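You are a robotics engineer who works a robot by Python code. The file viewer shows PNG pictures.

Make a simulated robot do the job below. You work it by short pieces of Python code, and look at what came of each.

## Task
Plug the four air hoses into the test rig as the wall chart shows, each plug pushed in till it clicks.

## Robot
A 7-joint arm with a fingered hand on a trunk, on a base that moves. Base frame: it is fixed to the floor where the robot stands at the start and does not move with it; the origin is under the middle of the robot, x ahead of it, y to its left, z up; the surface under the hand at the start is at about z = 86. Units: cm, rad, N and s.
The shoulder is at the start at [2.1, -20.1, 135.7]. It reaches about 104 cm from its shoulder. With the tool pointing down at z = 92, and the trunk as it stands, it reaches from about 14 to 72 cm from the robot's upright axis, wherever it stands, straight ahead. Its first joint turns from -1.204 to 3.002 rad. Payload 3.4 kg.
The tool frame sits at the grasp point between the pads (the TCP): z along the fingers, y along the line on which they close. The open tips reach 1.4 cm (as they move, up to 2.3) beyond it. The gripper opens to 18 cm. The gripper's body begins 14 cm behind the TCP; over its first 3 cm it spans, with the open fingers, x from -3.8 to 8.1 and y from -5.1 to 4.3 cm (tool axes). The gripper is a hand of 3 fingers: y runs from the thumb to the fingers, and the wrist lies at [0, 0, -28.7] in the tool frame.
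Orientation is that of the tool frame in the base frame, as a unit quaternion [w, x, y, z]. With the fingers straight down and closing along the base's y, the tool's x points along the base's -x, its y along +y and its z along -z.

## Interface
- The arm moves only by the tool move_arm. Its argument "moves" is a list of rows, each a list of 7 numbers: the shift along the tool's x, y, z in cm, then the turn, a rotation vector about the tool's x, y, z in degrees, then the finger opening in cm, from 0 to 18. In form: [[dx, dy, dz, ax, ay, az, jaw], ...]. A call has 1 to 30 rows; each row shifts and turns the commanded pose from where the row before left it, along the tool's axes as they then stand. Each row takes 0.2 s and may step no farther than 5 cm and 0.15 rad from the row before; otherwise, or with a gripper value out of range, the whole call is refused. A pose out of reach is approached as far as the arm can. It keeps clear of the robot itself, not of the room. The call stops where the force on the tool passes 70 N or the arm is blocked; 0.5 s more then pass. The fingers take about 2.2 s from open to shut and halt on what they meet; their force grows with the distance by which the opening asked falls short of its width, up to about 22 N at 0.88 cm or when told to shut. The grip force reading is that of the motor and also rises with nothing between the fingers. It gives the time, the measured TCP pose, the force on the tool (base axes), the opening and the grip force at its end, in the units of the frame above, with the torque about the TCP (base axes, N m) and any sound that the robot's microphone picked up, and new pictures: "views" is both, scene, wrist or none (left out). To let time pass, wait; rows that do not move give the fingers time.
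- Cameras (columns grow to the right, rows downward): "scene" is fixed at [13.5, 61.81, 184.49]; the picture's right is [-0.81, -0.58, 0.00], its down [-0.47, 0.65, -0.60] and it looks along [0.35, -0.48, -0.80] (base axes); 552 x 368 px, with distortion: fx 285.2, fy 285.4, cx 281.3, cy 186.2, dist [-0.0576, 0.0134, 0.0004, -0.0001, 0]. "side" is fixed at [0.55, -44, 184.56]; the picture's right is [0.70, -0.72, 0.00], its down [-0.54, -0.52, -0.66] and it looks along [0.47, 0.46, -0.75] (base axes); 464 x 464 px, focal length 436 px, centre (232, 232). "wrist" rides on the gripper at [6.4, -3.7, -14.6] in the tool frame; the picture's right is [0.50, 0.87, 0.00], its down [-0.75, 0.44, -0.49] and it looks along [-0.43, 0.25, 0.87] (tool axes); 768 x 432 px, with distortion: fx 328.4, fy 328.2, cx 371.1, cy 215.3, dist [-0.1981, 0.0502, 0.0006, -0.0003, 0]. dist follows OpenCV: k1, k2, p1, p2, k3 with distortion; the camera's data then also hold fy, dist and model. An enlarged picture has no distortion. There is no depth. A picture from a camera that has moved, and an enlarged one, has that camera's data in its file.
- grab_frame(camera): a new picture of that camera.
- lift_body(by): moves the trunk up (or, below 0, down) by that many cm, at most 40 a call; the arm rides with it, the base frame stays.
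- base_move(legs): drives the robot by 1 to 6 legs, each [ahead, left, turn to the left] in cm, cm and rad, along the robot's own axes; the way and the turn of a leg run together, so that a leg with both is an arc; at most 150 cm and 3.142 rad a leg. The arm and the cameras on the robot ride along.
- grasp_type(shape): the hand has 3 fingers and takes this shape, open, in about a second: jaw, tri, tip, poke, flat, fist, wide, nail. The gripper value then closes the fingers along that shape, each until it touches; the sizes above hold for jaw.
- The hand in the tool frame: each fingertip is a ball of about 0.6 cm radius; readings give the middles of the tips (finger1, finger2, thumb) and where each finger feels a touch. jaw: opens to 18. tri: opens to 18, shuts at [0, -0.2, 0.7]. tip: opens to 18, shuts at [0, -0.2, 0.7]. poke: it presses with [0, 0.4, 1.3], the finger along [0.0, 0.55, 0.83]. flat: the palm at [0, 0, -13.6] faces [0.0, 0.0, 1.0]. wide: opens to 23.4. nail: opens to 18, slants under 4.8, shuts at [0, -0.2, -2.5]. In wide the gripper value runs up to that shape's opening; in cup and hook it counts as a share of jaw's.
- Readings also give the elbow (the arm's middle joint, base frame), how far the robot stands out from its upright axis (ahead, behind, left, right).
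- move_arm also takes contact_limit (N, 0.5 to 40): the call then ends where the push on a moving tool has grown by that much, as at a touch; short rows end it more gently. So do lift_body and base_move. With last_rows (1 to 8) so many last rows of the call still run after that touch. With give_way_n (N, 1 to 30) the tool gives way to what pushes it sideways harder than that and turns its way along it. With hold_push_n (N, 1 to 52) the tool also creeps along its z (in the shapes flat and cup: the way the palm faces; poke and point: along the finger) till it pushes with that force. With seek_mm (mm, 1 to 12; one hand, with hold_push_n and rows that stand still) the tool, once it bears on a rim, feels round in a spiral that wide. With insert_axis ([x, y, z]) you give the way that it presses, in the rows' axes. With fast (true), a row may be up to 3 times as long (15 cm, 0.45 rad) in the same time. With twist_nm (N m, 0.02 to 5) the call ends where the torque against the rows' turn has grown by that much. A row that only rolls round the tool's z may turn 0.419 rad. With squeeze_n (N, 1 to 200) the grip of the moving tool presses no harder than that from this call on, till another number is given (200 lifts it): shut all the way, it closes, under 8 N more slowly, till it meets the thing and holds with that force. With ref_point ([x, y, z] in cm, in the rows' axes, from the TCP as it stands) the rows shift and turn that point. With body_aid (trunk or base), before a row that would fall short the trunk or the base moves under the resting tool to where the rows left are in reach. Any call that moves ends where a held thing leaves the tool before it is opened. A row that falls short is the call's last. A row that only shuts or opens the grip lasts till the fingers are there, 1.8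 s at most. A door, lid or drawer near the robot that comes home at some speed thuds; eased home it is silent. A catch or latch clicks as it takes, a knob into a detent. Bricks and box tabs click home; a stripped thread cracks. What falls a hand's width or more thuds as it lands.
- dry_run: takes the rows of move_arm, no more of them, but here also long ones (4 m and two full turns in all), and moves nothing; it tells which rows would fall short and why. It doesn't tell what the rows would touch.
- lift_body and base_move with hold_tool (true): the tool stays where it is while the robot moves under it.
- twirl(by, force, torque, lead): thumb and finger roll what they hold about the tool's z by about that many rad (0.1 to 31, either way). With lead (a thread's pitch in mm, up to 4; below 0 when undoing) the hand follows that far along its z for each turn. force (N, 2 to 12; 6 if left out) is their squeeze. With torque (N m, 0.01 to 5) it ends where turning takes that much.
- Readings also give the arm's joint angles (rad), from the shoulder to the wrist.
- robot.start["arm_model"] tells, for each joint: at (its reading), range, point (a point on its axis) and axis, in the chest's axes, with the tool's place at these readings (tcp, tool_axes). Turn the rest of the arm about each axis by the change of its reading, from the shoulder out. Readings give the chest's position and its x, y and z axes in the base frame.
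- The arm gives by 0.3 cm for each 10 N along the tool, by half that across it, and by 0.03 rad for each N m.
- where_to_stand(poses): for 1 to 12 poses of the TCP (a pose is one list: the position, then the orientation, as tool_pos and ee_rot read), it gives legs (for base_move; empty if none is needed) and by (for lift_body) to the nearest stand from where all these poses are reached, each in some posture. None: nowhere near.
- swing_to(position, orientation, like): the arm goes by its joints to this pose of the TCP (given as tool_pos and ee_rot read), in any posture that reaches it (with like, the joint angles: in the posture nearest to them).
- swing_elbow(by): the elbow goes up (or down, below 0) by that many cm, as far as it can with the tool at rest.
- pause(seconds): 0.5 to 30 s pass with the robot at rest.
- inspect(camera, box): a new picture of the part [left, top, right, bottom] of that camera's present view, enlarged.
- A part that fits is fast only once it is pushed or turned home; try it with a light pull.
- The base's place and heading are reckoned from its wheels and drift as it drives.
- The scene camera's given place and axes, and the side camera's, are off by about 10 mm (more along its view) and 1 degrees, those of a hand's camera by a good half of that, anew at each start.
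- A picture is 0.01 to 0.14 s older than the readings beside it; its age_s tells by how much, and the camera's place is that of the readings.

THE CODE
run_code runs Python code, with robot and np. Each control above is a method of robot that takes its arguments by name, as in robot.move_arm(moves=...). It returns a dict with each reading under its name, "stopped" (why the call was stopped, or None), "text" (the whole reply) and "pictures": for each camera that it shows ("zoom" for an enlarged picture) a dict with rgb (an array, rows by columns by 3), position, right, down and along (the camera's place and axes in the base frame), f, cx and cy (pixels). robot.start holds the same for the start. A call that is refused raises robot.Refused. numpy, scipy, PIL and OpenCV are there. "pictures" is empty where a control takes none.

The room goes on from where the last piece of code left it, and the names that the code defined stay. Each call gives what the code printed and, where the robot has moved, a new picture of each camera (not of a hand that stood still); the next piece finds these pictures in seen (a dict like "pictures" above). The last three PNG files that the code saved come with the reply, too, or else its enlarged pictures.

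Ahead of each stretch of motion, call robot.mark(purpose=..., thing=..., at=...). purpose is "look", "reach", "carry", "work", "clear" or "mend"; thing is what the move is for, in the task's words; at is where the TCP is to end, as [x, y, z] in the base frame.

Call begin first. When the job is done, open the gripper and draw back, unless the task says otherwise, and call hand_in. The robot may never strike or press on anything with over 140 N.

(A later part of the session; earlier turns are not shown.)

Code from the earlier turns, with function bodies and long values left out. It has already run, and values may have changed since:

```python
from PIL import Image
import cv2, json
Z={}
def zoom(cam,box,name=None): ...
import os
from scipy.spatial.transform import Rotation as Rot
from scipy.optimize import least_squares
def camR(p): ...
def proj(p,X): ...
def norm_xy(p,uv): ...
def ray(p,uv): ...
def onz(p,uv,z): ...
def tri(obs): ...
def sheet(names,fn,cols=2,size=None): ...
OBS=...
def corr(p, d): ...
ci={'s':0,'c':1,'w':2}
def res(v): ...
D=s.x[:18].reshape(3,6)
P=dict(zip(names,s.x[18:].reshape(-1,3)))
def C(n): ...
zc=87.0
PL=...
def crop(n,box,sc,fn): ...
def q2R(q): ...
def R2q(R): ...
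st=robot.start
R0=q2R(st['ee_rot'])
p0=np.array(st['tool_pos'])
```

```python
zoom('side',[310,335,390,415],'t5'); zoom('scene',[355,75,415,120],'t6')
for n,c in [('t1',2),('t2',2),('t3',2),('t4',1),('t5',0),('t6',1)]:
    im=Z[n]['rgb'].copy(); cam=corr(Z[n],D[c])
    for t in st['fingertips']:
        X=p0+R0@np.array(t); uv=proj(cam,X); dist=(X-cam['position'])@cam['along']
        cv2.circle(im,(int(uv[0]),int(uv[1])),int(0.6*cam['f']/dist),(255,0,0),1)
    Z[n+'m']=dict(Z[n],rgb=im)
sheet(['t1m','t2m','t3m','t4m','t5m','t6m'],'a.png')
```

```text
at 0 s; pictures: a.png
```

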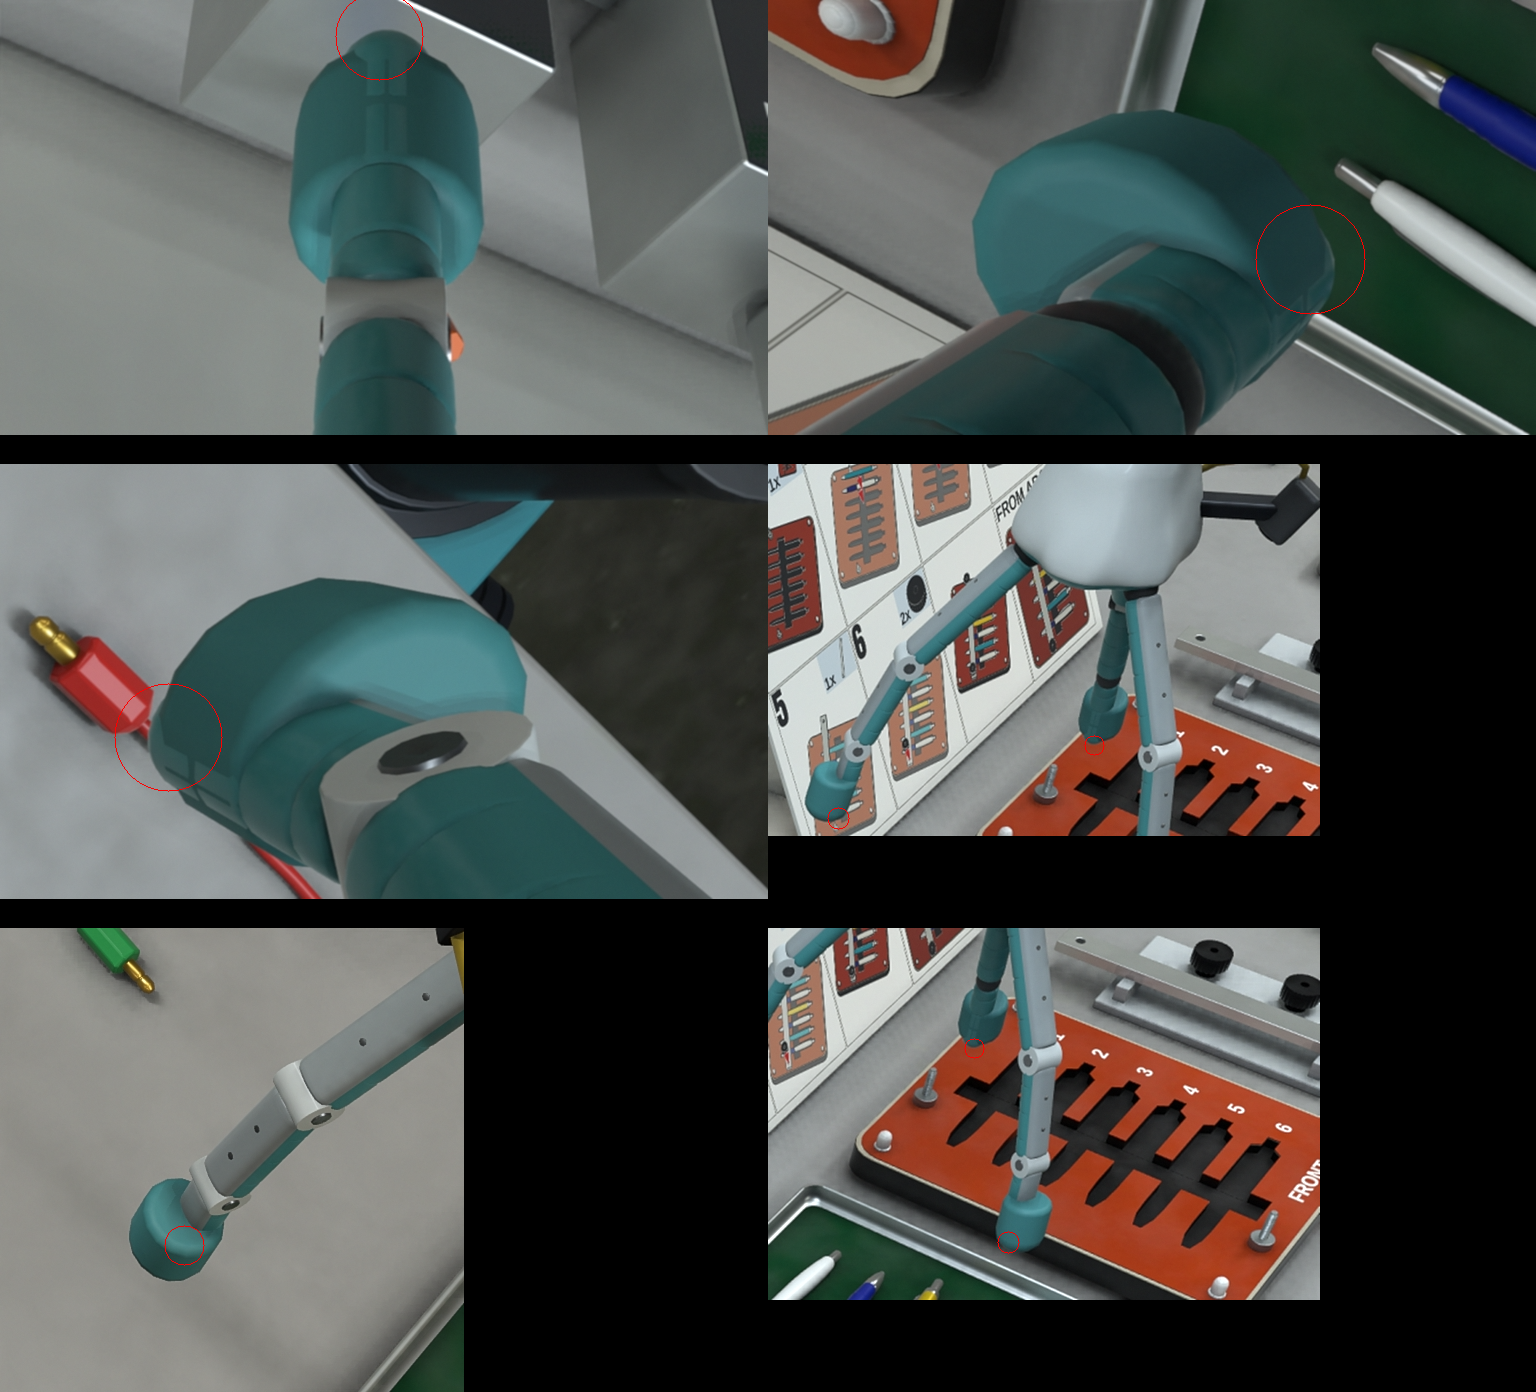

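```python
zoom('scene',[280,200,430,368],'f1'); Image.fromarray(Z['f1']['rgb']).resize((1104,744),Image.BICUBIC).save('a.png')
zoom('side',[0,150,150,300],'f2'); Image.fromarray(Z['f2']['rgb']).resize((928,928),Image.BICUBIC).save('b.png')
Fw=np.array([-np.sqrt(3)/2,-.5,0])   # plug's forward direction in the tool frame (finger1 behind)
def Rhead(deg,tilt=0):
    # tool pointing down, Fw along heading deg; tilt>0 leans the hand back from the plug's tip
    a=np.radians(deg); f=np.array([np.cos(a),np.sin(a),0]); z=np.array([0,0,-1.]); l=np.cross(z,f)
    T=np.array([Fw,np.cross([0,0,1.],Fw),[0,0,1.]]).T
    R=np.array([f,l,z]).T@T.T
    return Rot.from_rotvec(l*np.radians(tilt)).as_matrix()@R
print(Rhead(-30))
poses=[list(P[k]-np.array([3,0,0]))+R2q(Rhead(-3)) for k in ['OUT','IN','BLOW']]
poses+=[[29,49,87.5]+R2q(Rhead(88)),[30,-26,87.5]+R2q(Rhead(-95)),[53,-24,87.5]+R2q(Rhead(-102)),[28,-4,87.5]+R2q(Rhead(-92)),[41,41,87.5]+R2q(Rhead(84))]
r=robot.where_to_stand(poses=[[float(x) for x in p] for p in poses]); print(r['text'])
for uv in [(225,368),(440,95)]: print('edge',onz(corr(robot.start['pictures']['scene'],D[1]),uv,86.2))
```

```text
[[-1. -0.  0.]
 [-0.  1.  0.]
 [ 0.  0. -1.]]
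legs: [[15.0, 30.0, 0.0]]
by: 0.0
edge [29.942 65.759 86.2  ]
edge [  18.523 -107.645   86.2  ]
at 0 s; pictures: scene, wrist, side, a.png, b.png
```

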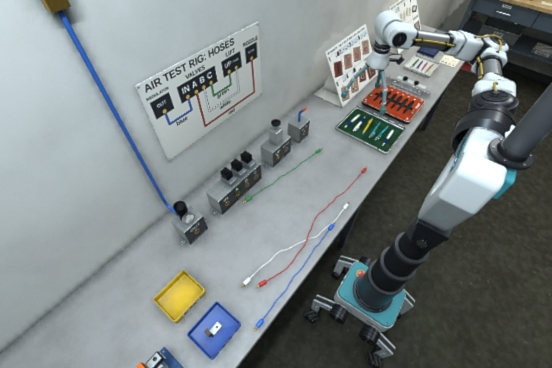

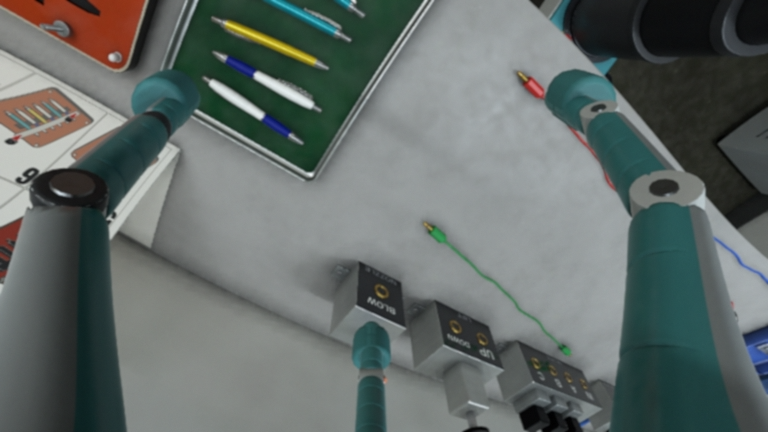

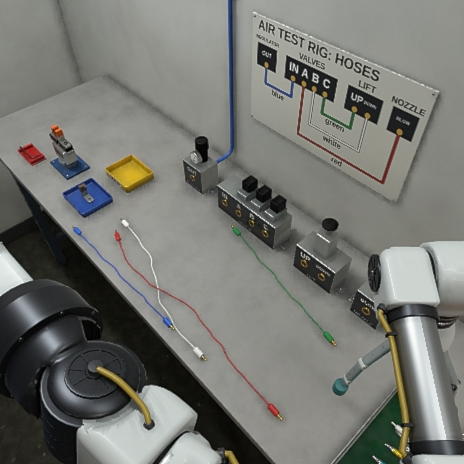

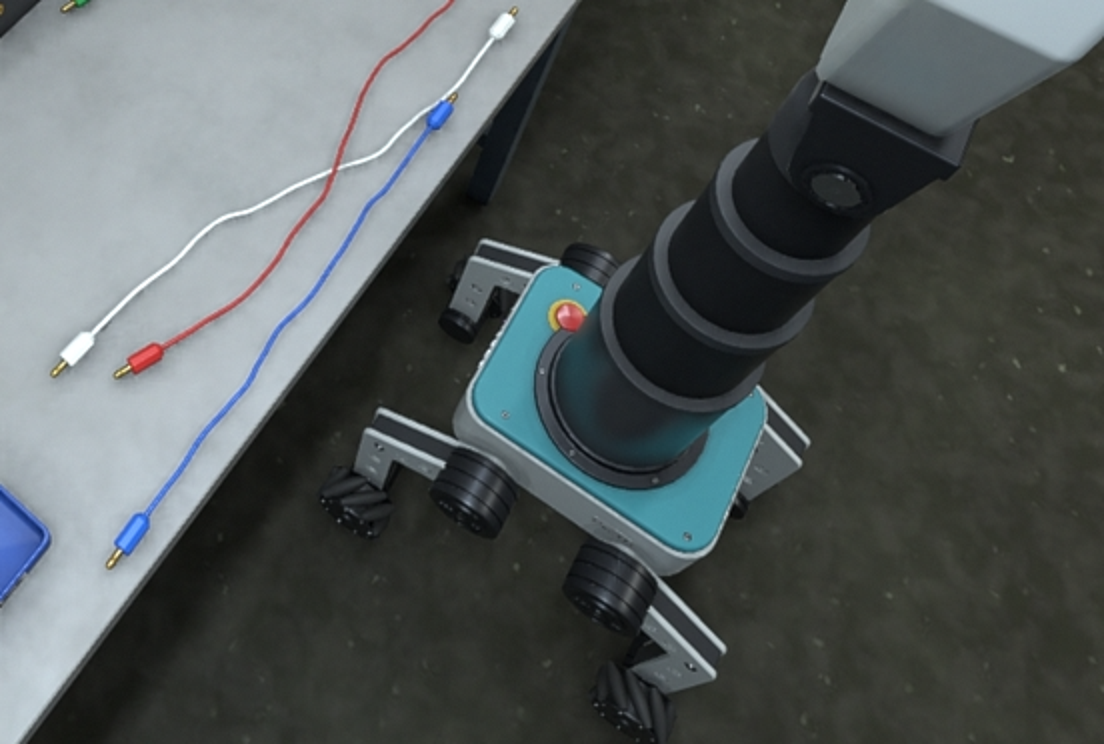

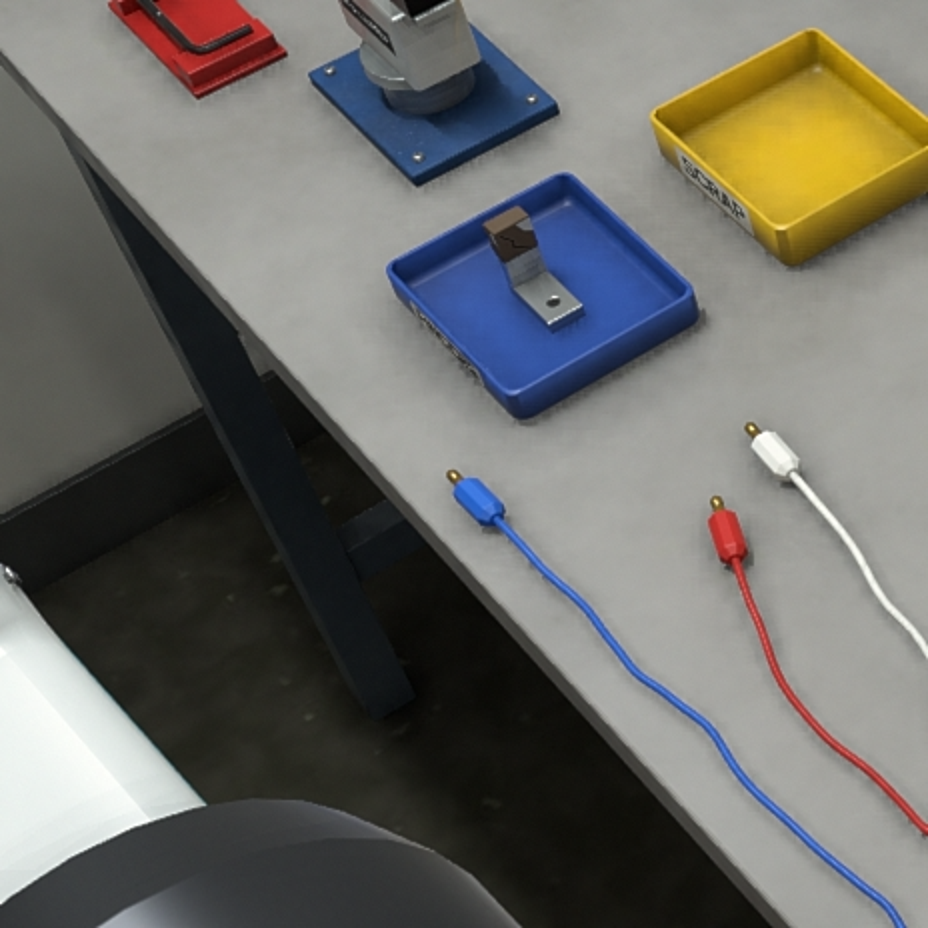

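```python
AM=robot.start['arm_model']
def fk(q):
    R=np.eye(3); t=np.zeros(3); pts=[]
    for i in range(7):
        a=np.array(AM['axis'][i]); a=a/np.linalg.norm(a); p=np.array(AM['point'][i])
        pts.append(R@p+t)
        Ri=Rot.from_rotvec(a*(q[i]-AM['at'][i])).as_matrix()
        t=t+R@(p-Ri@p); R=R@Ri
    return R@np.array(AM['tcp'])+t, R@np.array(AM['tool_axes']).T, np.array(pts)
lo,hi=np.array(AM['range']).T
def ik(p,R,chest,q0):
    def f(q):
        pp,RR,_=fk(q); return np.r_[pp+chest-p,30*Rot.from_matrix(RR@R.T).as_rotvec(),0.05*(q-q0)]
    s=least_squares(f,np.clip(q0,lo+.06,hi-.06),bounds=(lo+.05,hi-.05)); return s.x,np.linalg.norm(s.fun[:6])
q0=np.array(AM['at'])
tests={'OUT':(P['OUT']-[3,0,0],-3),'BLOW':(P['BLOW']-[3,0,0],-3),'UP':(P['UP']-[3,0,0],-3),'bL':([29,49,87.5],88),'rR':([30,-26,87.5],-95),'gR':([53,-24,87.5],-102),'wR':([28,-4,87.5],-92),'wL':([41,41,87.5],84),'gL':([56,10,87.5],60)}
for b in [(5,27,0),(6,27,-8)]:
    ch=np.array([0.27,-.85,135.67])+b; print(b)
    for k,(p,h) in tests.items():
        q,e=ik(np.array(p,float),Rhead(h),ch,q0); print(k,q,round(e,2),fk(q)[2][3]+ch)
```

```text
(5, 27, 0)
OUT [ 1.223  0.04  -1.519  1.296  1.23  -1.507 -0.785] 0.0 [ 43.394   8.441 122.899]
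BLOW [ 1.066  1.136 -1.29   1.381  1.406 -1.354 -1.81 ] 0.0 [ 24.109 -26.812 127.645]
UP [ 1.081  0.997 -1.34   1.722  1.29  -1.426 -1.328] 0.0 [ 28.153 -23.837 125.632]
bL [ 1.093 -0.11  -1.835  1.973  1.054 -1.575 -1.486] 0.0 [ 40.348  14.042 117.661]
rR [ 1.008  1.815 -1.76   2.218  1.19  -0.914  0.083] 0.0 [  1.444 -31.244 138.866]
gR [ 0.903  1.282 -1.279  1.707  1.341 -1.248  0.12 ] 0.0 [ 18.539 -29.215 128.178]
wR [ 1.604  1.435 -2.516  2.463  0.867 -1.031  0.717] 4.29 [ 14.205 -31.042 133.709]
wL [ 1.142  0.144 -1.739  1.954  1.092 -1.523 -1.704] 0.0 [ 41.895   4.356 119.393]
gL [ 1.103  0.788 -1.524  1.929  1.164 -1.417 -1.978] 0.0 [ 33.383 -18.259 122.911]
(6, 27, -8)
OUT [ 1.318  0.078 -1.456  1.429  1.311 -1.621 -0.713] 0.0 [ 45.544   6.962 118.613]
BLOW [ 1.152  1.216 -1.237  1.502  1.439 -1.5   -1.776] 0.0 [ 23.278 -28.225 122.437]
UP [ 1.169  1.057 -1.273  1.833  1.375 -1.564 -1.295] 0.0 [ 28.28 -25.21 120.48]
bL [ 1.207 -0.134 -1.714  2.089  1.21  -1.665 -1.399] 0.0 [ 43.143  15.077 113.994]
rR [ 1.147  1.962 -1.663  2.337  1.344 -1.112 -0.017] 0.0 [ -2.78  -29.92  132.587]
gR [ 1.017  1.377 -1.252  1.832  1.418 -1.379  0.137] 0.0 [ 17.426 -30.357 123.46 ]
wR [-0.281  0.895  0.054  2.463  1.115 -1.957  0.24 ] 8.38 [  4.524 -23.422 104.117]
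wL [ 1.238  0.146 -1.63   2.077  1.231 -1.631 -1.631] 0.0 [ 44.433   4.352 115.153]
gL [ 1.181  0.837 -1.429  2.059  1.275 -1.554 -1.937] 0.0 [ 34.243 -19.676 117.77 ]
at 0 s; pictures: none, as the robot has not moved
```

```python
from scipy.spatial.transform import Slerp
from scipy.interpolate import PchipInterpolator
S={'r':robot.start,'jaw':18.0}
def pose(r=None):
    r=r or S['r']; return np.array(r['tool_pos'],float),q2R(r['ee_rot'])
def rows_from(p,R,seq):
    rows=[]
    for pp,RR,j in seq:
        rows.append([float(x) for x in np.r_[R.T@(pp-p),np.degrees(Rot.from_matrix(R.T@RR).as_rotvec()),j]]); p,R=pp,RR
    return rows
def plan(wps,v=4.0,w=0.125,nmin=2,start=None):
    # wps: list of (pos,R,jaw); smooth path with eased ends
    p,R=start or pose(); W=[(p,R,S['jaw'])]+[(np.array(a,float),b,c) for a,b,c in wps]
    cost=[max(np.linalg.norm(b[0]-a[0])/v,Rot.from_matrix(a[1].T@b[1]).magnitude()/w,1e-3) for a,b in zip(W,W[1:])]
    s=np.r_[0,np.cumsum(cost)]
    fp=PchipInterpolator(s,np.array([x[0] for x in W])); fr=Slerp(s,Rot.from_matrix([x[1] for x in W]))
    n=max(nmin,int(np.ceil(s[-1]))+(2 if s[-1]>2 else 0))
    while True:
        wt=np.ones(n)
        if n>=5: wt[0]=wt[-1]=.35; wt[1]=wt[-2]=.75
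        u=np.minimum(np.cumsum(wt)/wt.sum()*s[-1],s[-1])
        seq=[(fp(t),fr(t).as_matrix(),float(np.interp(t,s,[x[2] for x in W]))) for t in u]
        rows=rows_from(p,R,seq); A=np.array(rows)
        if np.linalg.norm(A[:,:3],axis=1).max()<4.9 and np.radians(np.linalg.norm(A[:,3:6],axis=1)).max()<0.148: return rows
        n+=1
def show(r):
    p,R=pose(r); f=R@Fw
    print('t',r['time_s'],'pos',p,'head',np.degrees(np.arctan2(f[1],f[0])).round(1),'pitch',np.degrees(np.arcsin(f[2])).round(1),'F',r['contact_force'],'T',r['torque'],'gap',r['finger_gap'],'ff',r['finger_force'],'stopped',r['stopped'])
    print('  tips',r['fingertips'],'q',r['joint angles'])
    for k in r:
        if k not in robot.start: print('  ',k,r[k])
def run(rows,**kw):
    for i in range(0,len(rows),30):
        r=robot.move_arm(moves=rows[i:i+30],**kw); S['r']=r; S['jaw']=rows[i:i+30][-1][6]
        if r['stopped']: break
    show(r); return r
def go(wps,v=4.0,w=0.125,nmin=2,**kw): return run(plan(wps,v,w,nmin),**kw)
W0={k:v for k,v in Z.items()}
robot.mark(purpose='reach',thing='green hose, right plug',at=[53.0,-24.4,93.0])
r=robot.base_move(legs=[[4,27,0]]); S['r']=r; print(r['text'])
rows=plan([([53.0,-24.4,93.0],Rhead(-102),4.0)])
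print(len(rows),robot.dry_run(moves=rows)['text'])
```

```text
time_s: 2.6
tool_pos: [46.18, -14.74, 111.69]
ee_rot: [0.0, -0.003, 1.0, 0.0]
contact_force: [0.6, -0.2, -0.9]
torque: [-0.05, 0.02, -0.02]
finger_gap: 17.98
finger_force: 0.0
shape: jaw
fingertips: [[8.32, 4.77, 0.76], [-8.29, 4.76, 0.71], [0.04, -9.59, 0.73]]
joint angles: [1.267, 1.459, -1.094, 2.21, 1.642, -1.731, -0.826]
elbow: [13.32, -30.8, 135.18]
trunk travel left (down, up): [-46.3, 8.0]
robot x, y, heading: [3.73, 27.1, 0.002]
stands out: [51.1, 26.8, 26.1, 66.3]
chest position: [4.36, 26.41, 135.68]
chest axes: [[1.0, 0.005, -0.005], [-0.005, 1.0, 0.0056], [0.0051, -0.0055, 1.0]]
13 every row is in reach
fingertips at the last pose, as now bent (base frame): [[54.8, -15.0, 92.5], [60.0, -30.8, 92.5], [43.7, -27.3, 92.5]]
at 3 s; pictures: scene, wrist, side
```

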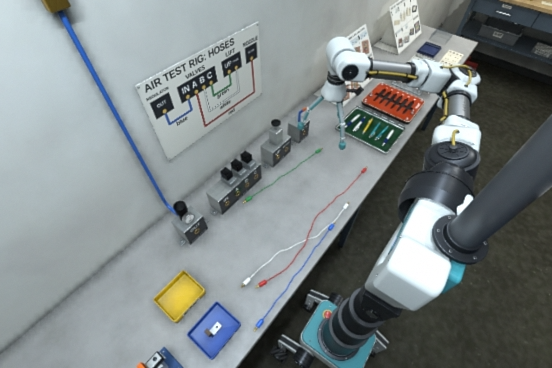

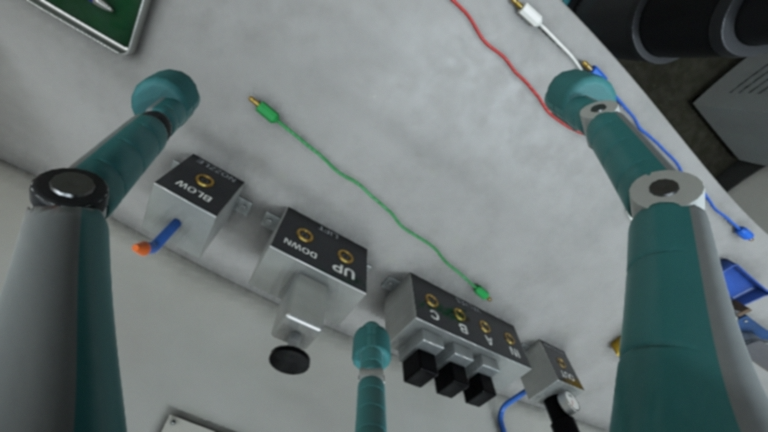

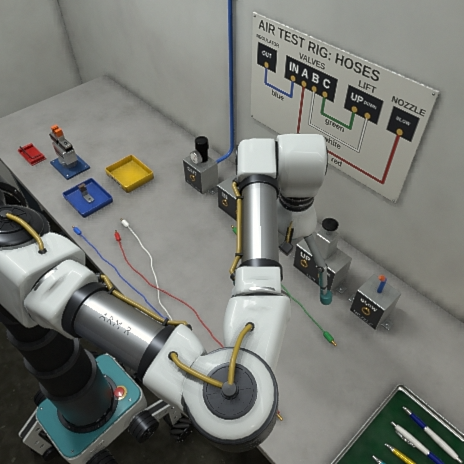

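```python
zoom('wrist',[150,85,330,235],'w5'); zoom('wrist',[260,200,420,300],'w6'); zoom('wrist',[380,260,590,400],'w7')
for n in ['w5','w6','w7']: Z[n]['pose']=pose()
for n,f in zip(['w5','w6','w7'],'abc'): Image.fromarray(Z[n]['rgb']).save(f+'.png')
```

```text
at 3 s; pictures: a.png, b.png, c.png
```

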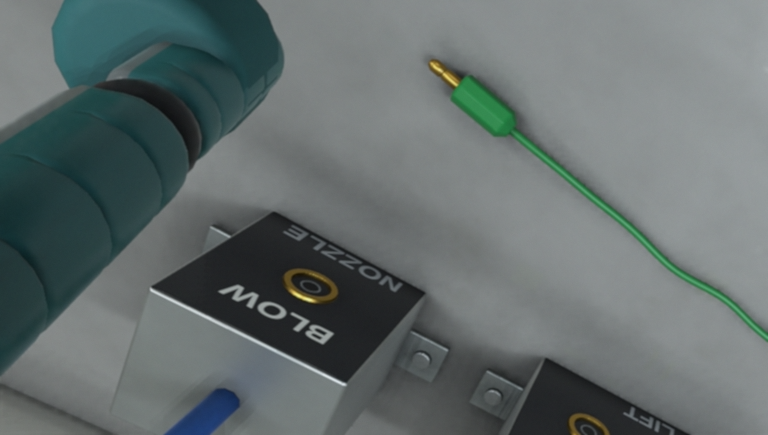

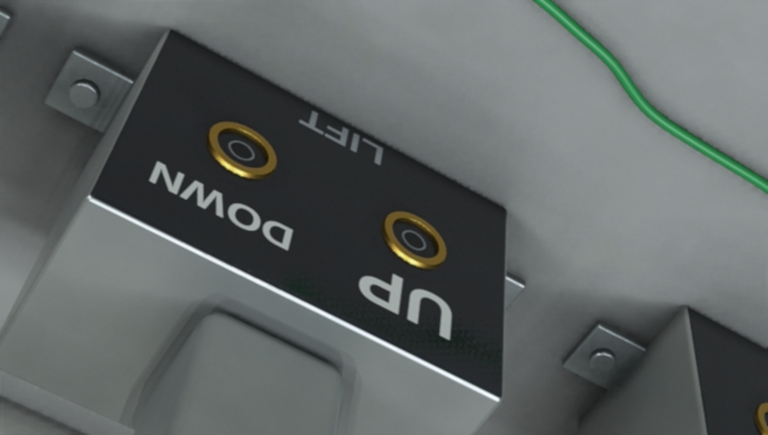

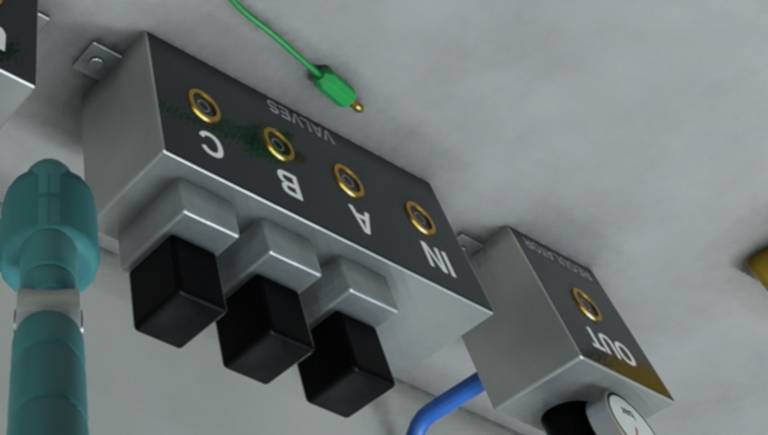

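```python
add={'w5':{'gR':(432,63),'BLOW':(311,286),'nBR':(274,211),'nBL':(426,291),'nTR':(151,288),'nTL':(346,384)},
'w6':{'DOWN':(241,150),'UP':(414,240),'lBR':(171,29),'lBL':(506,211),'lTR':(89,197),'lTL':(500,399),'vBR':(688,306)},
'w7':{'C':(204,106),'B':(279,144),'A':(348,180),'IN':(420,218),'OUT':(586,305),'vBR':(146,32),'vTR':(164,151),'vTL':(492,313),'vBL':(429,182),'rBR':(508,226),'rTR':(580,355),'rTL':(674,403),'gL':(360,109)}}
def addobs(add):
    for n,d in add.items():
        for k,uv in d.items(): OBS.setdefault(k,[]).append((n,uv))
addobs(add)
r=run(rows)
zoom('wrist',[234,20,534,220],'w8'); Z['w8']['pose']=pose()
uv=proj(corr(seen['scene'],D[1]),pose()[0]); print(uv)
zoom('scene',[int(uv[0])-45,int(uv[1])-45,int(uv[0])+45,int(uv[1])+20],'c6')
uv=proj(corr(seen['side'],D[0]),pose()[0]); print(uv)
zoom('side',[int(uv[0])-40,int(uv[1])-50,int(uv[0])+40,int(uv[1])+30],'s8')
```

```text
t 6.4 pos [ 52.76 -24.35  93.1 ] head -102.2 pitch 0.0 F [-0.3, 0.6, -0.3] T [-0.01, 0.0, -0.01] gap 3.95 ff 0.1 stopped None
  tips [[2.29, 1.3, 0.59], [-2.24, 1.26, 0.7], [0.0, -2.59, 0.79]] q [0.986, 1.332, -1.229, 1.768, 1.391, -1.375, 0.124]
   joints allow a turn about the tool's z of [2.793, -2.967]
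[319.032 142.796]
[329.33  322.706]
at 6 s; pictures: scene, wrist, side, 043_zoom.png, 044_zoom.png, 045_zoom.png
```

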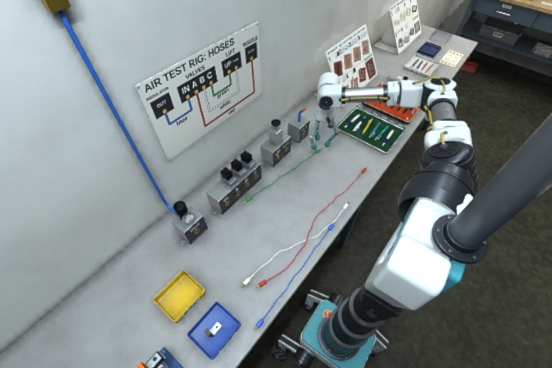

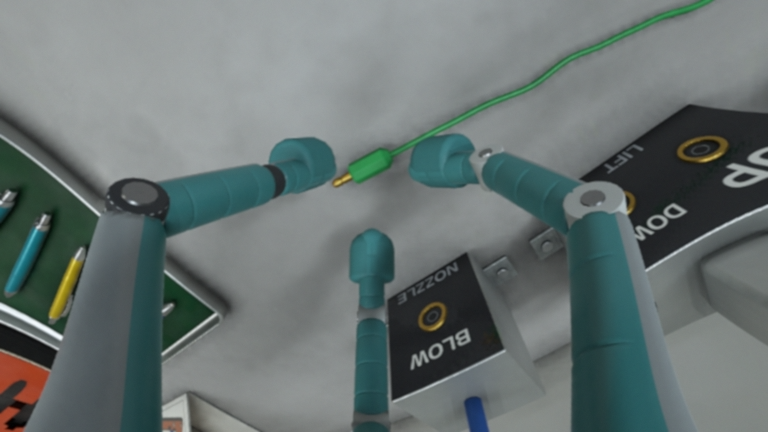

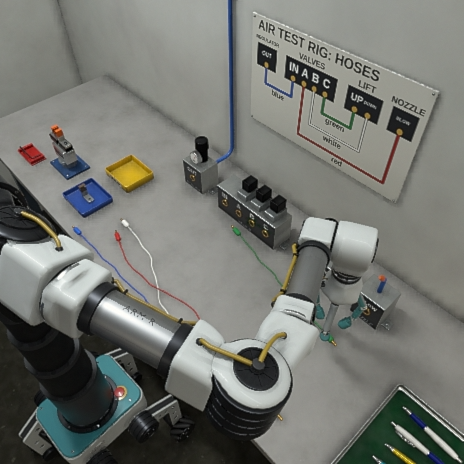

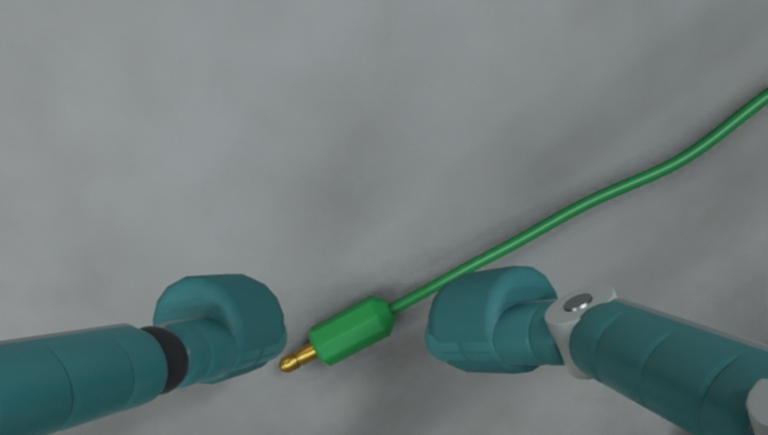

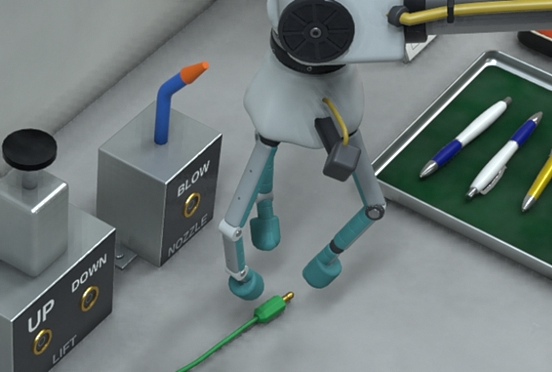

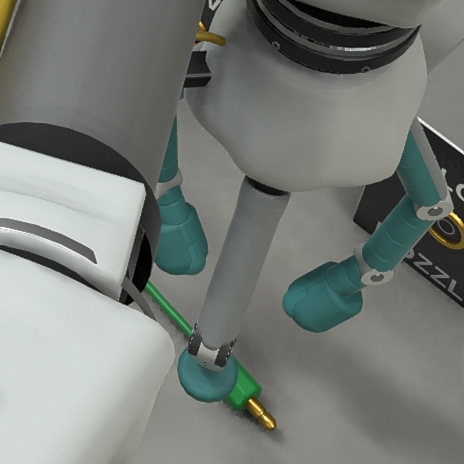

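```python
zoom('wrist',[330,215,570,430],'w9'); zoom('wrist',[560,90,768,250],'w10'); zoom('wrist',[260,110,490,300],'w11')
for n in ['w9','w10','w11']: Z[n]['pose']=pose()
sheet(['w9','w10'],'a.png',cols=1)
Image.fromarray(Z['w11']['rgb']).resize((1536,870),Image.BICUBIC).save('b.png')
Image.fromarray(Z['s8']['rgb']).crop((130,80,464,464)).resize((1002,1152),Image.BICUBIC).save('c.png')
```

```text
at 6 s; pictures: a.png, b.png, c.png
```

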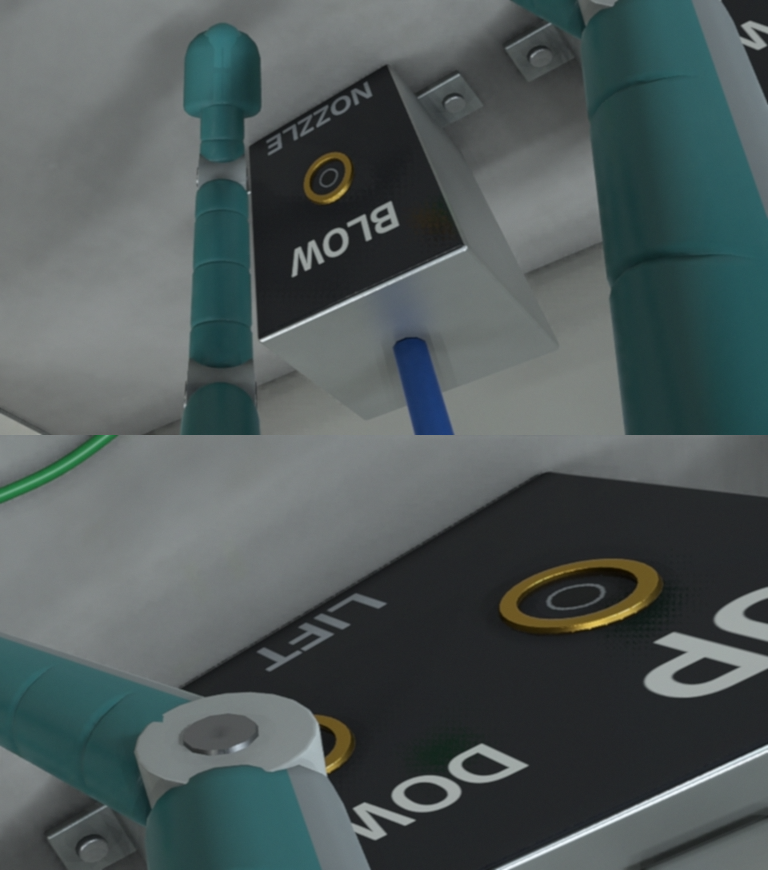

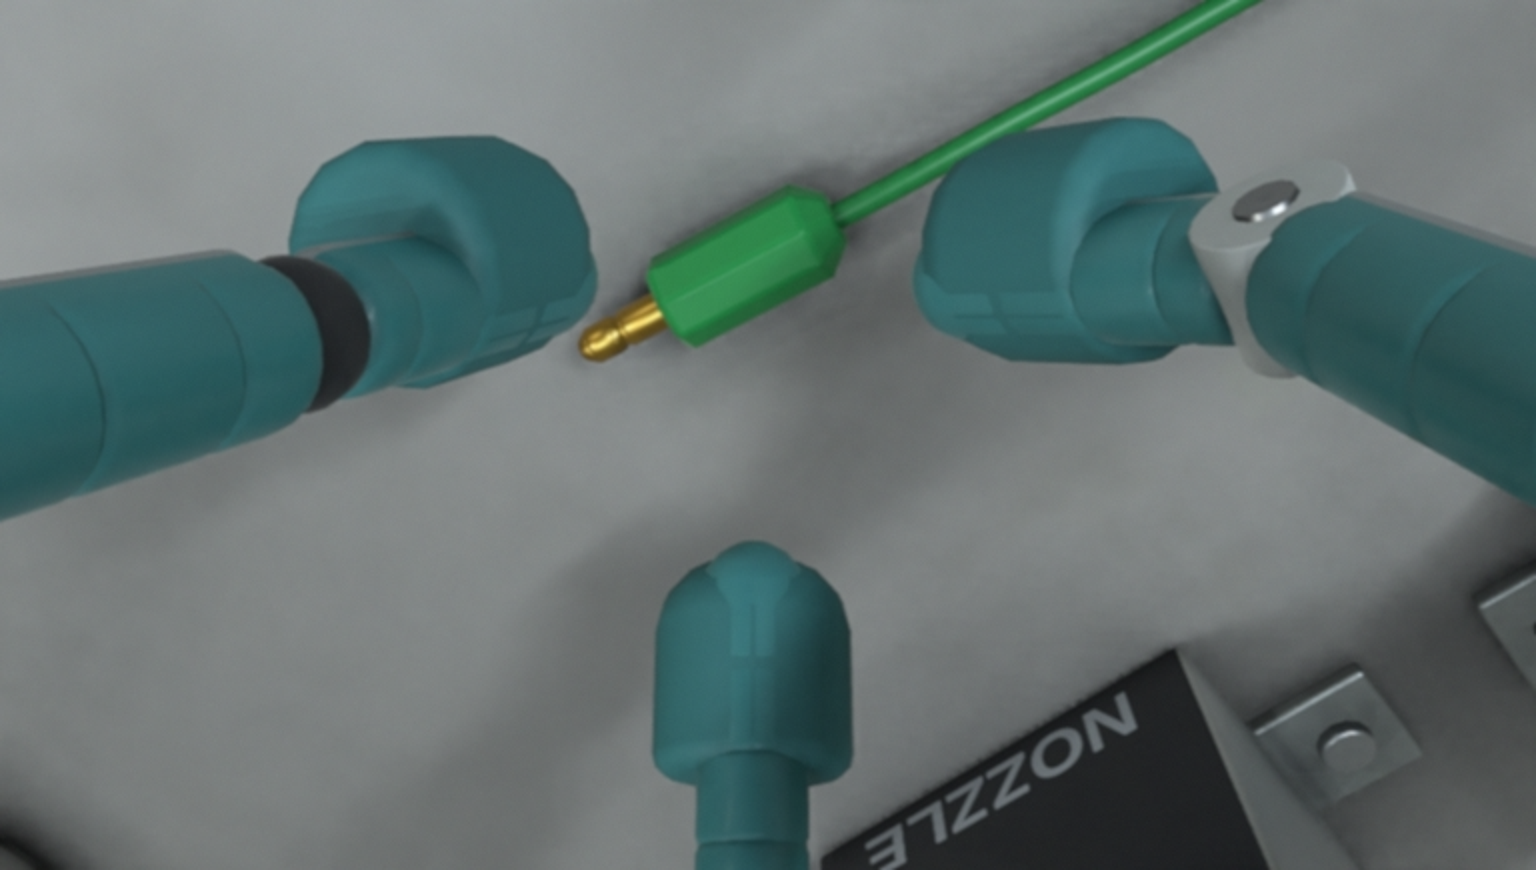

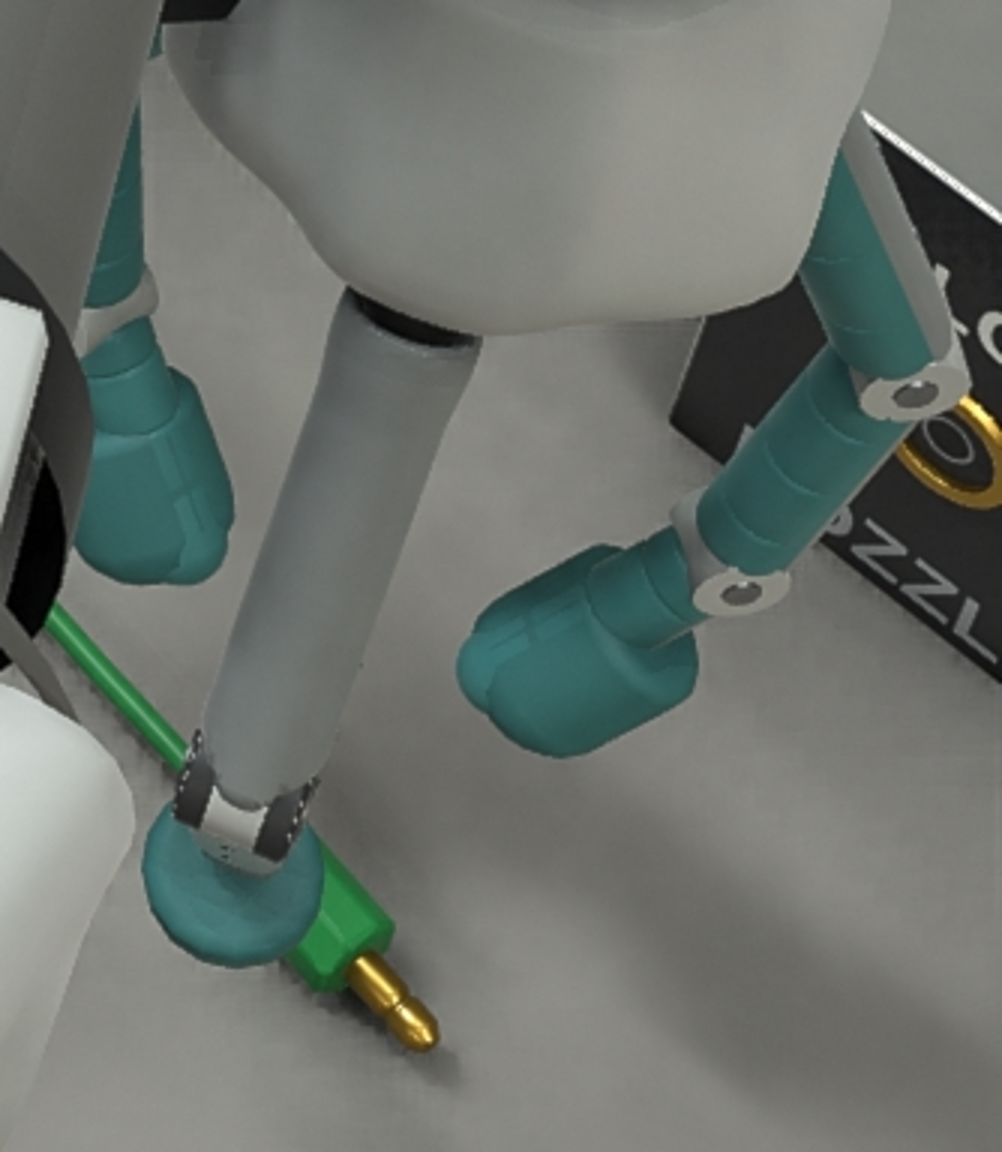

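```python
addobs({'w9':{'BLOW':(328,178),'nBL':(388,65),'nBR':(250,146),'nTR':(260,342),'nTL':(466,247)},
'w10':{'UP':(576,163),'lBL':(548,37)},'w11':{'gR':(297,172),'nBL':(588,324.5)},'s8':{'gR':(271,424)}})
p_,R_=pose(); tipsW=[p_+R_@np.array(t) for t in S['r']['fingertips']]
FIX=[('w11',tipsW[0],(483,141),3),('w11',tipsW[1],(377,294),2),('w11',tipsW[2],(273,136),3),('s8',tipsW[1],(130+497/3,80+668/3),1.5),('s8',tipsW[0],(130+190/3,80+548/3),1.5)]
EARLY={'w1','w2'}
def camof(n,D,B):
    c=corr(Z[n],D[ci[n[0]]])
    if n in EARLY:
        Rz=Rot.from_rotvec([0,0,B[2]]).as_matrix()
        c['position']=Rz@c['position']+[B[0],B[1],0]
        for a in ('right','down','along'): c[a]=Rz@c[a]
    return c
def ba(verbose=True):
    global D,P,B
    names=list(OBS); X0=np.array([P[k] if k in P else tri([(corr(Z[n],D[ci[n[0]]]),uv) for n,uv in OBS[k]])[0] for k in names])
    used=set(n for o in OBS.values() for n,_ in o)|set(f[0] for f in FIX)
    def res(v,lab=None):
        D=v[:18].reshape(3,6); B=v[18:21]; X=v[21:].reshape(-1,3); P=dict(zip(names,X)); r=[]
        cams={n:camof(n,D,B) for n in used}
        for k in names:
            for n,uv in OBS[k]:
                c=cams[n]; sg=np.hypot(1.3,0.04*c['f']/np.linalg.norm(P[k]-c['position']))
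                e=(proj(c,P[k])-uv); r+=list(e/sg)
                if lab is not None and np.linalg.norm(e)>2*sg: lab.append((k,n,e.round(1)))
        for n,X_,uv,sg in FIX:
            e=proj(cams[n],X_)-uv; r+=list(e/sg)
            if lab is not None: lab.append(('fix',n,e.round(1)))
        for i,s in enumerate([1,1,.55]):
            r+=list(D[i,:3]/(np.array([.6,.6,1.0])*s))+list(D[i,3:]/(0.012*s))
        r+=list(B/[.5,.5,.01])
        b=np.array([P[k][2] for k in names if k[1:2]=='B' and len(k)==3]); r+=list((b-b.mean())/0.03); r.append((b.mean()-86)/0.7)
        t=np.array([P[k][2] for k in ['bL','rL','wL','bR','wR','rR','gL','gR']]); r+=list((t-t.mean())/0.1)
        t=np.array([P[k][2] for k in ['OUT','IN','A','B','C','UP','DOWN','BLOW']]); r+=list((t-t.mean())/0.03)
        for a in ['vTR','vTL','lTL','lTR','nTL','nTR','rTR','rTL']:
            r+=list((P[a][:2]-P[a[0]+'B'+a[2]][:2])/0.05)
        return np.array(r)
    s=least_squares(res,np.r_[D.ravel(),np.zeros(3),X0.ravel()],loss='soft_l1',f_scale=2)
    D=s.x[:18].reshape(3,6); B=s.x[18:21]; P=dict(zip(names,s.x[21:].reshape(-1,3)))
    lab=[]; res(s.x,lab)
    print(D,B,np.sqrt(np.mean(s.fun**2))); print(lab)
    if verbose:
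        for k in names: print(k,P[k])
ba()
def onplane(c,uv,p0,n):
    o,d=ray(c,uv); return o+d*((p0-o)@n)/(d@n)
# finger2 radial plane, seen from the side camera
rad=np.array([-.866,.5,0]); nrm=np.cross([0,0,1],rad)
for nm,uv,off in [('PIP',(915,394),.75),('DIP',(741,594),.65),('ball',(497,668),0),('pad low',(560,756),0),('pad out',(697,675),0)]:
    n_=R_@nrm; c=C('s8'); 
    if (c['position']-p_)@n_<0: n_=-n_
    X=R_.T@(onplane(c,(130+uv[0]/3,80+uv[1]/3),p_+off*n_,n_)-p_); print(nm,X@rad,X[2])
```

```text
[[ 0.511  0.123  0.404  0.002  0.01  -0.001]
 [ 0.11  -0.302  1.877 -0.001 -0.008  0.008]
 [ 0.015 -0.186  1.54   0.001  0.004  0.005]] [0.309 0.076 0.006] 0.5715432513481999
[('lBL', 'w1', array([-0.1,  3. ])), ('fix', 'w11', array([ 4. , -3.3])), ('fix', 'w11', array([-3.3, -0.6])), ('fix', 'w11', array([-5.3, -1.6])), ('fix', 's8', array([-0.1,  1.6])), ('fix', 's8', array([-3.9, -4.4]))]
bL [29.417 51.774 86.64 ]
rL [37.407 41.145 86.641]
wL [41.406 43.898 86.585]
bR [28.247  3.71  86.642]
wR [28.229 -7.845 86.618]
rR [ 30.375 -29.443  86.627]
gL [62.777 17.49  86.684]
gR [ 52.685 -27.533  86.608]
OUT [66.391 38.651 90.443]
IN [65.666 23.222 90.452]
A [65.376 17.254 90.443]
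B [65.134 11.79  90.447]
C [64.876  6.288 90.45 ]
UP [64.175 -8.201 90.446]
DOWN [ 63.893 -14.157  90.442]
BLOW [ 63.24  -28.091  90.444]
vTR [64.886  2.899 95.341]
vBR [64.886  2.908 86.024]
vTL [65.992 26.565 95.322]
vBL [65.981 26.567 86.019]
lTL [64.54  -4.824 95.302]
lTR [ 63.925 -17.541  95.333]
lBR [ 63.922 -17.551  86.027]
lBL [64.506 -4.801 86.019]
nTL [ 63.614 -24.238  95.298]
nBL [ 63.577 -24.244  86.021]
nTR [ 63.251 -31.983  95.338]
nBR [ 63.236 -31.981  86.018]
rTR [66.418 34.267 95.257]
rBR [66.406 34.275 86.018]
rTL [66.764 43.007 95.33 ]
rBL [66.762 42.999 86.023]
PIP 6.310103026361246 -7.237707407924684
DIP 5.151646677127433 -2.1959149788661394
ball 2.5660022561981073 0.6240651428167249
pad low 3.9116894580124404 3.1927000022916014
pad out 5.397739321269397 1.1260368104175924
at 6 s; pictures: none, as the robot has not moved
```

```python
def overlay(n,pts,fn,sc=2,rad=0.6):
    im=cv2.resize(Z[n]['rgb'],None,fx=sc,fy=sc,interpolation=cv2.INTER_CUBIC); cam=C(n)
    for X in pts:
        uv=(proj(cam,X)+.5)*sc-.5; dist=(X-cam['position'])@cam['along']
        cv2.circle(im,(int(round(uv[0])),int(round(uv[1]))),max(2,int(rad*sc*cam['f']/dist)),(255,0,0),1)
    Image.fromarray(im).save(fn)
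overlay('w11',tipsW,'a.png'); overlay('t1',[p0+R0@np.array(t) for t in st['fingertips']],'b.png',1); overlay('c6',tipsW,'c.png',2)
```

```text
Traceback (most recent call last):
  File "code17", line 8, in <module>
    overlay('w11',tipsW,'a.png'); overlay('t1',[p0+R0@np.array(t) for t in st['fingertips']],'b.png',1); overlay('c6',tipsW,'c.png',2)
                                  ~~~~~~~^^^^^^^^^^^^^^^^^^^^^^^^^^^^^^^^^^^^^^^^^^^^^^^^^^^^^^^^^^^^^^
  File "code17", line 3, in overlay
    im=cv2.resize(Z[n]['rgb'],None,fx=sc,fy=sc,interpolation=cv2.INTER_CUBIC); cam=C(n)
                                                                                   ~^^^
  File "code6", line 2, in C
    def C(n): return corr(Z[n],D[ci[n[0]]])
                                 ~~^^^^^^
KeyError: 't'
at 6 s; pictures: a.png
```

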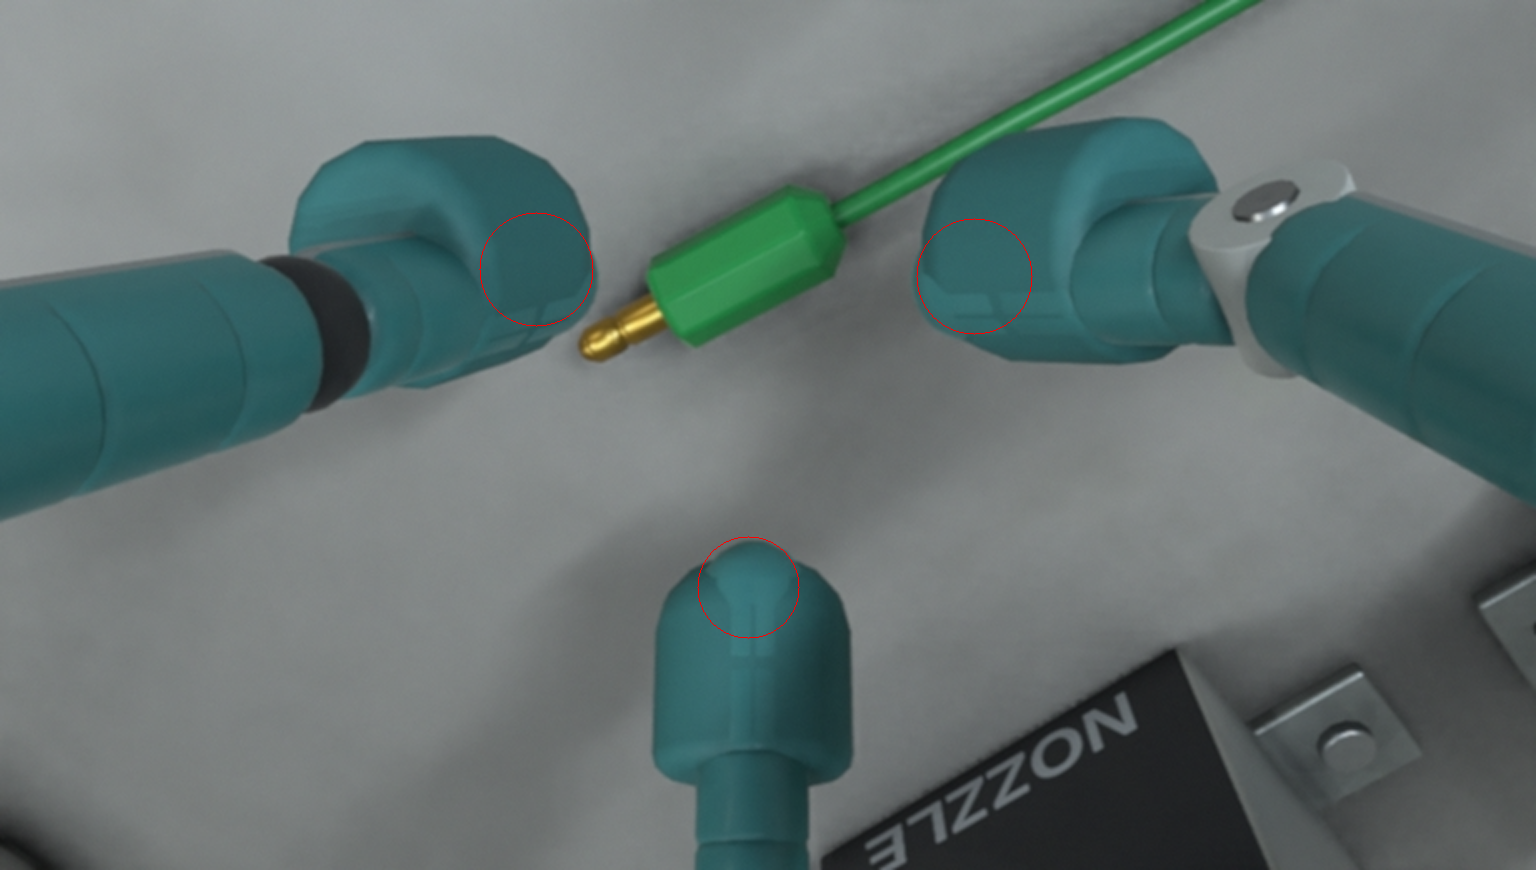

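```python
for a,b in [('t1','wt1'),('t2','wt2'),('t3','wt3')]: Z[b]=Z[a]
T0=[p0+R0@np.array(t) for t in st['fingertips']]
ims=[]
for n in ['wt1','wt2','wt3']:
    overlay(n,T0,'tmp.png',1); ims.append(np.array(Image.open('tmp.png'))); print(n,[proj(C(n),X) for X in T0])
os.remove('tmp.png')
Image.fromarray(np.vstack(ims)).save('a.png'); overlay('c6',tipsW,'b.png',2)
```

```text
wt1 [array([ 1376.98 , -1109.814]), array([384.026,  72.987]), array([ -588.02 , -1120.737])]
wt2 [array([2125.859,  250.462]), array([1302.539, 1231.196]), array([496.555, 241.405])]
wt3 [array([222.61 , 255.665]), array([-590.061, 1223.714]), array([-1385.619,   246.725])]
at 6 s; pictures: a.png, b.png
```

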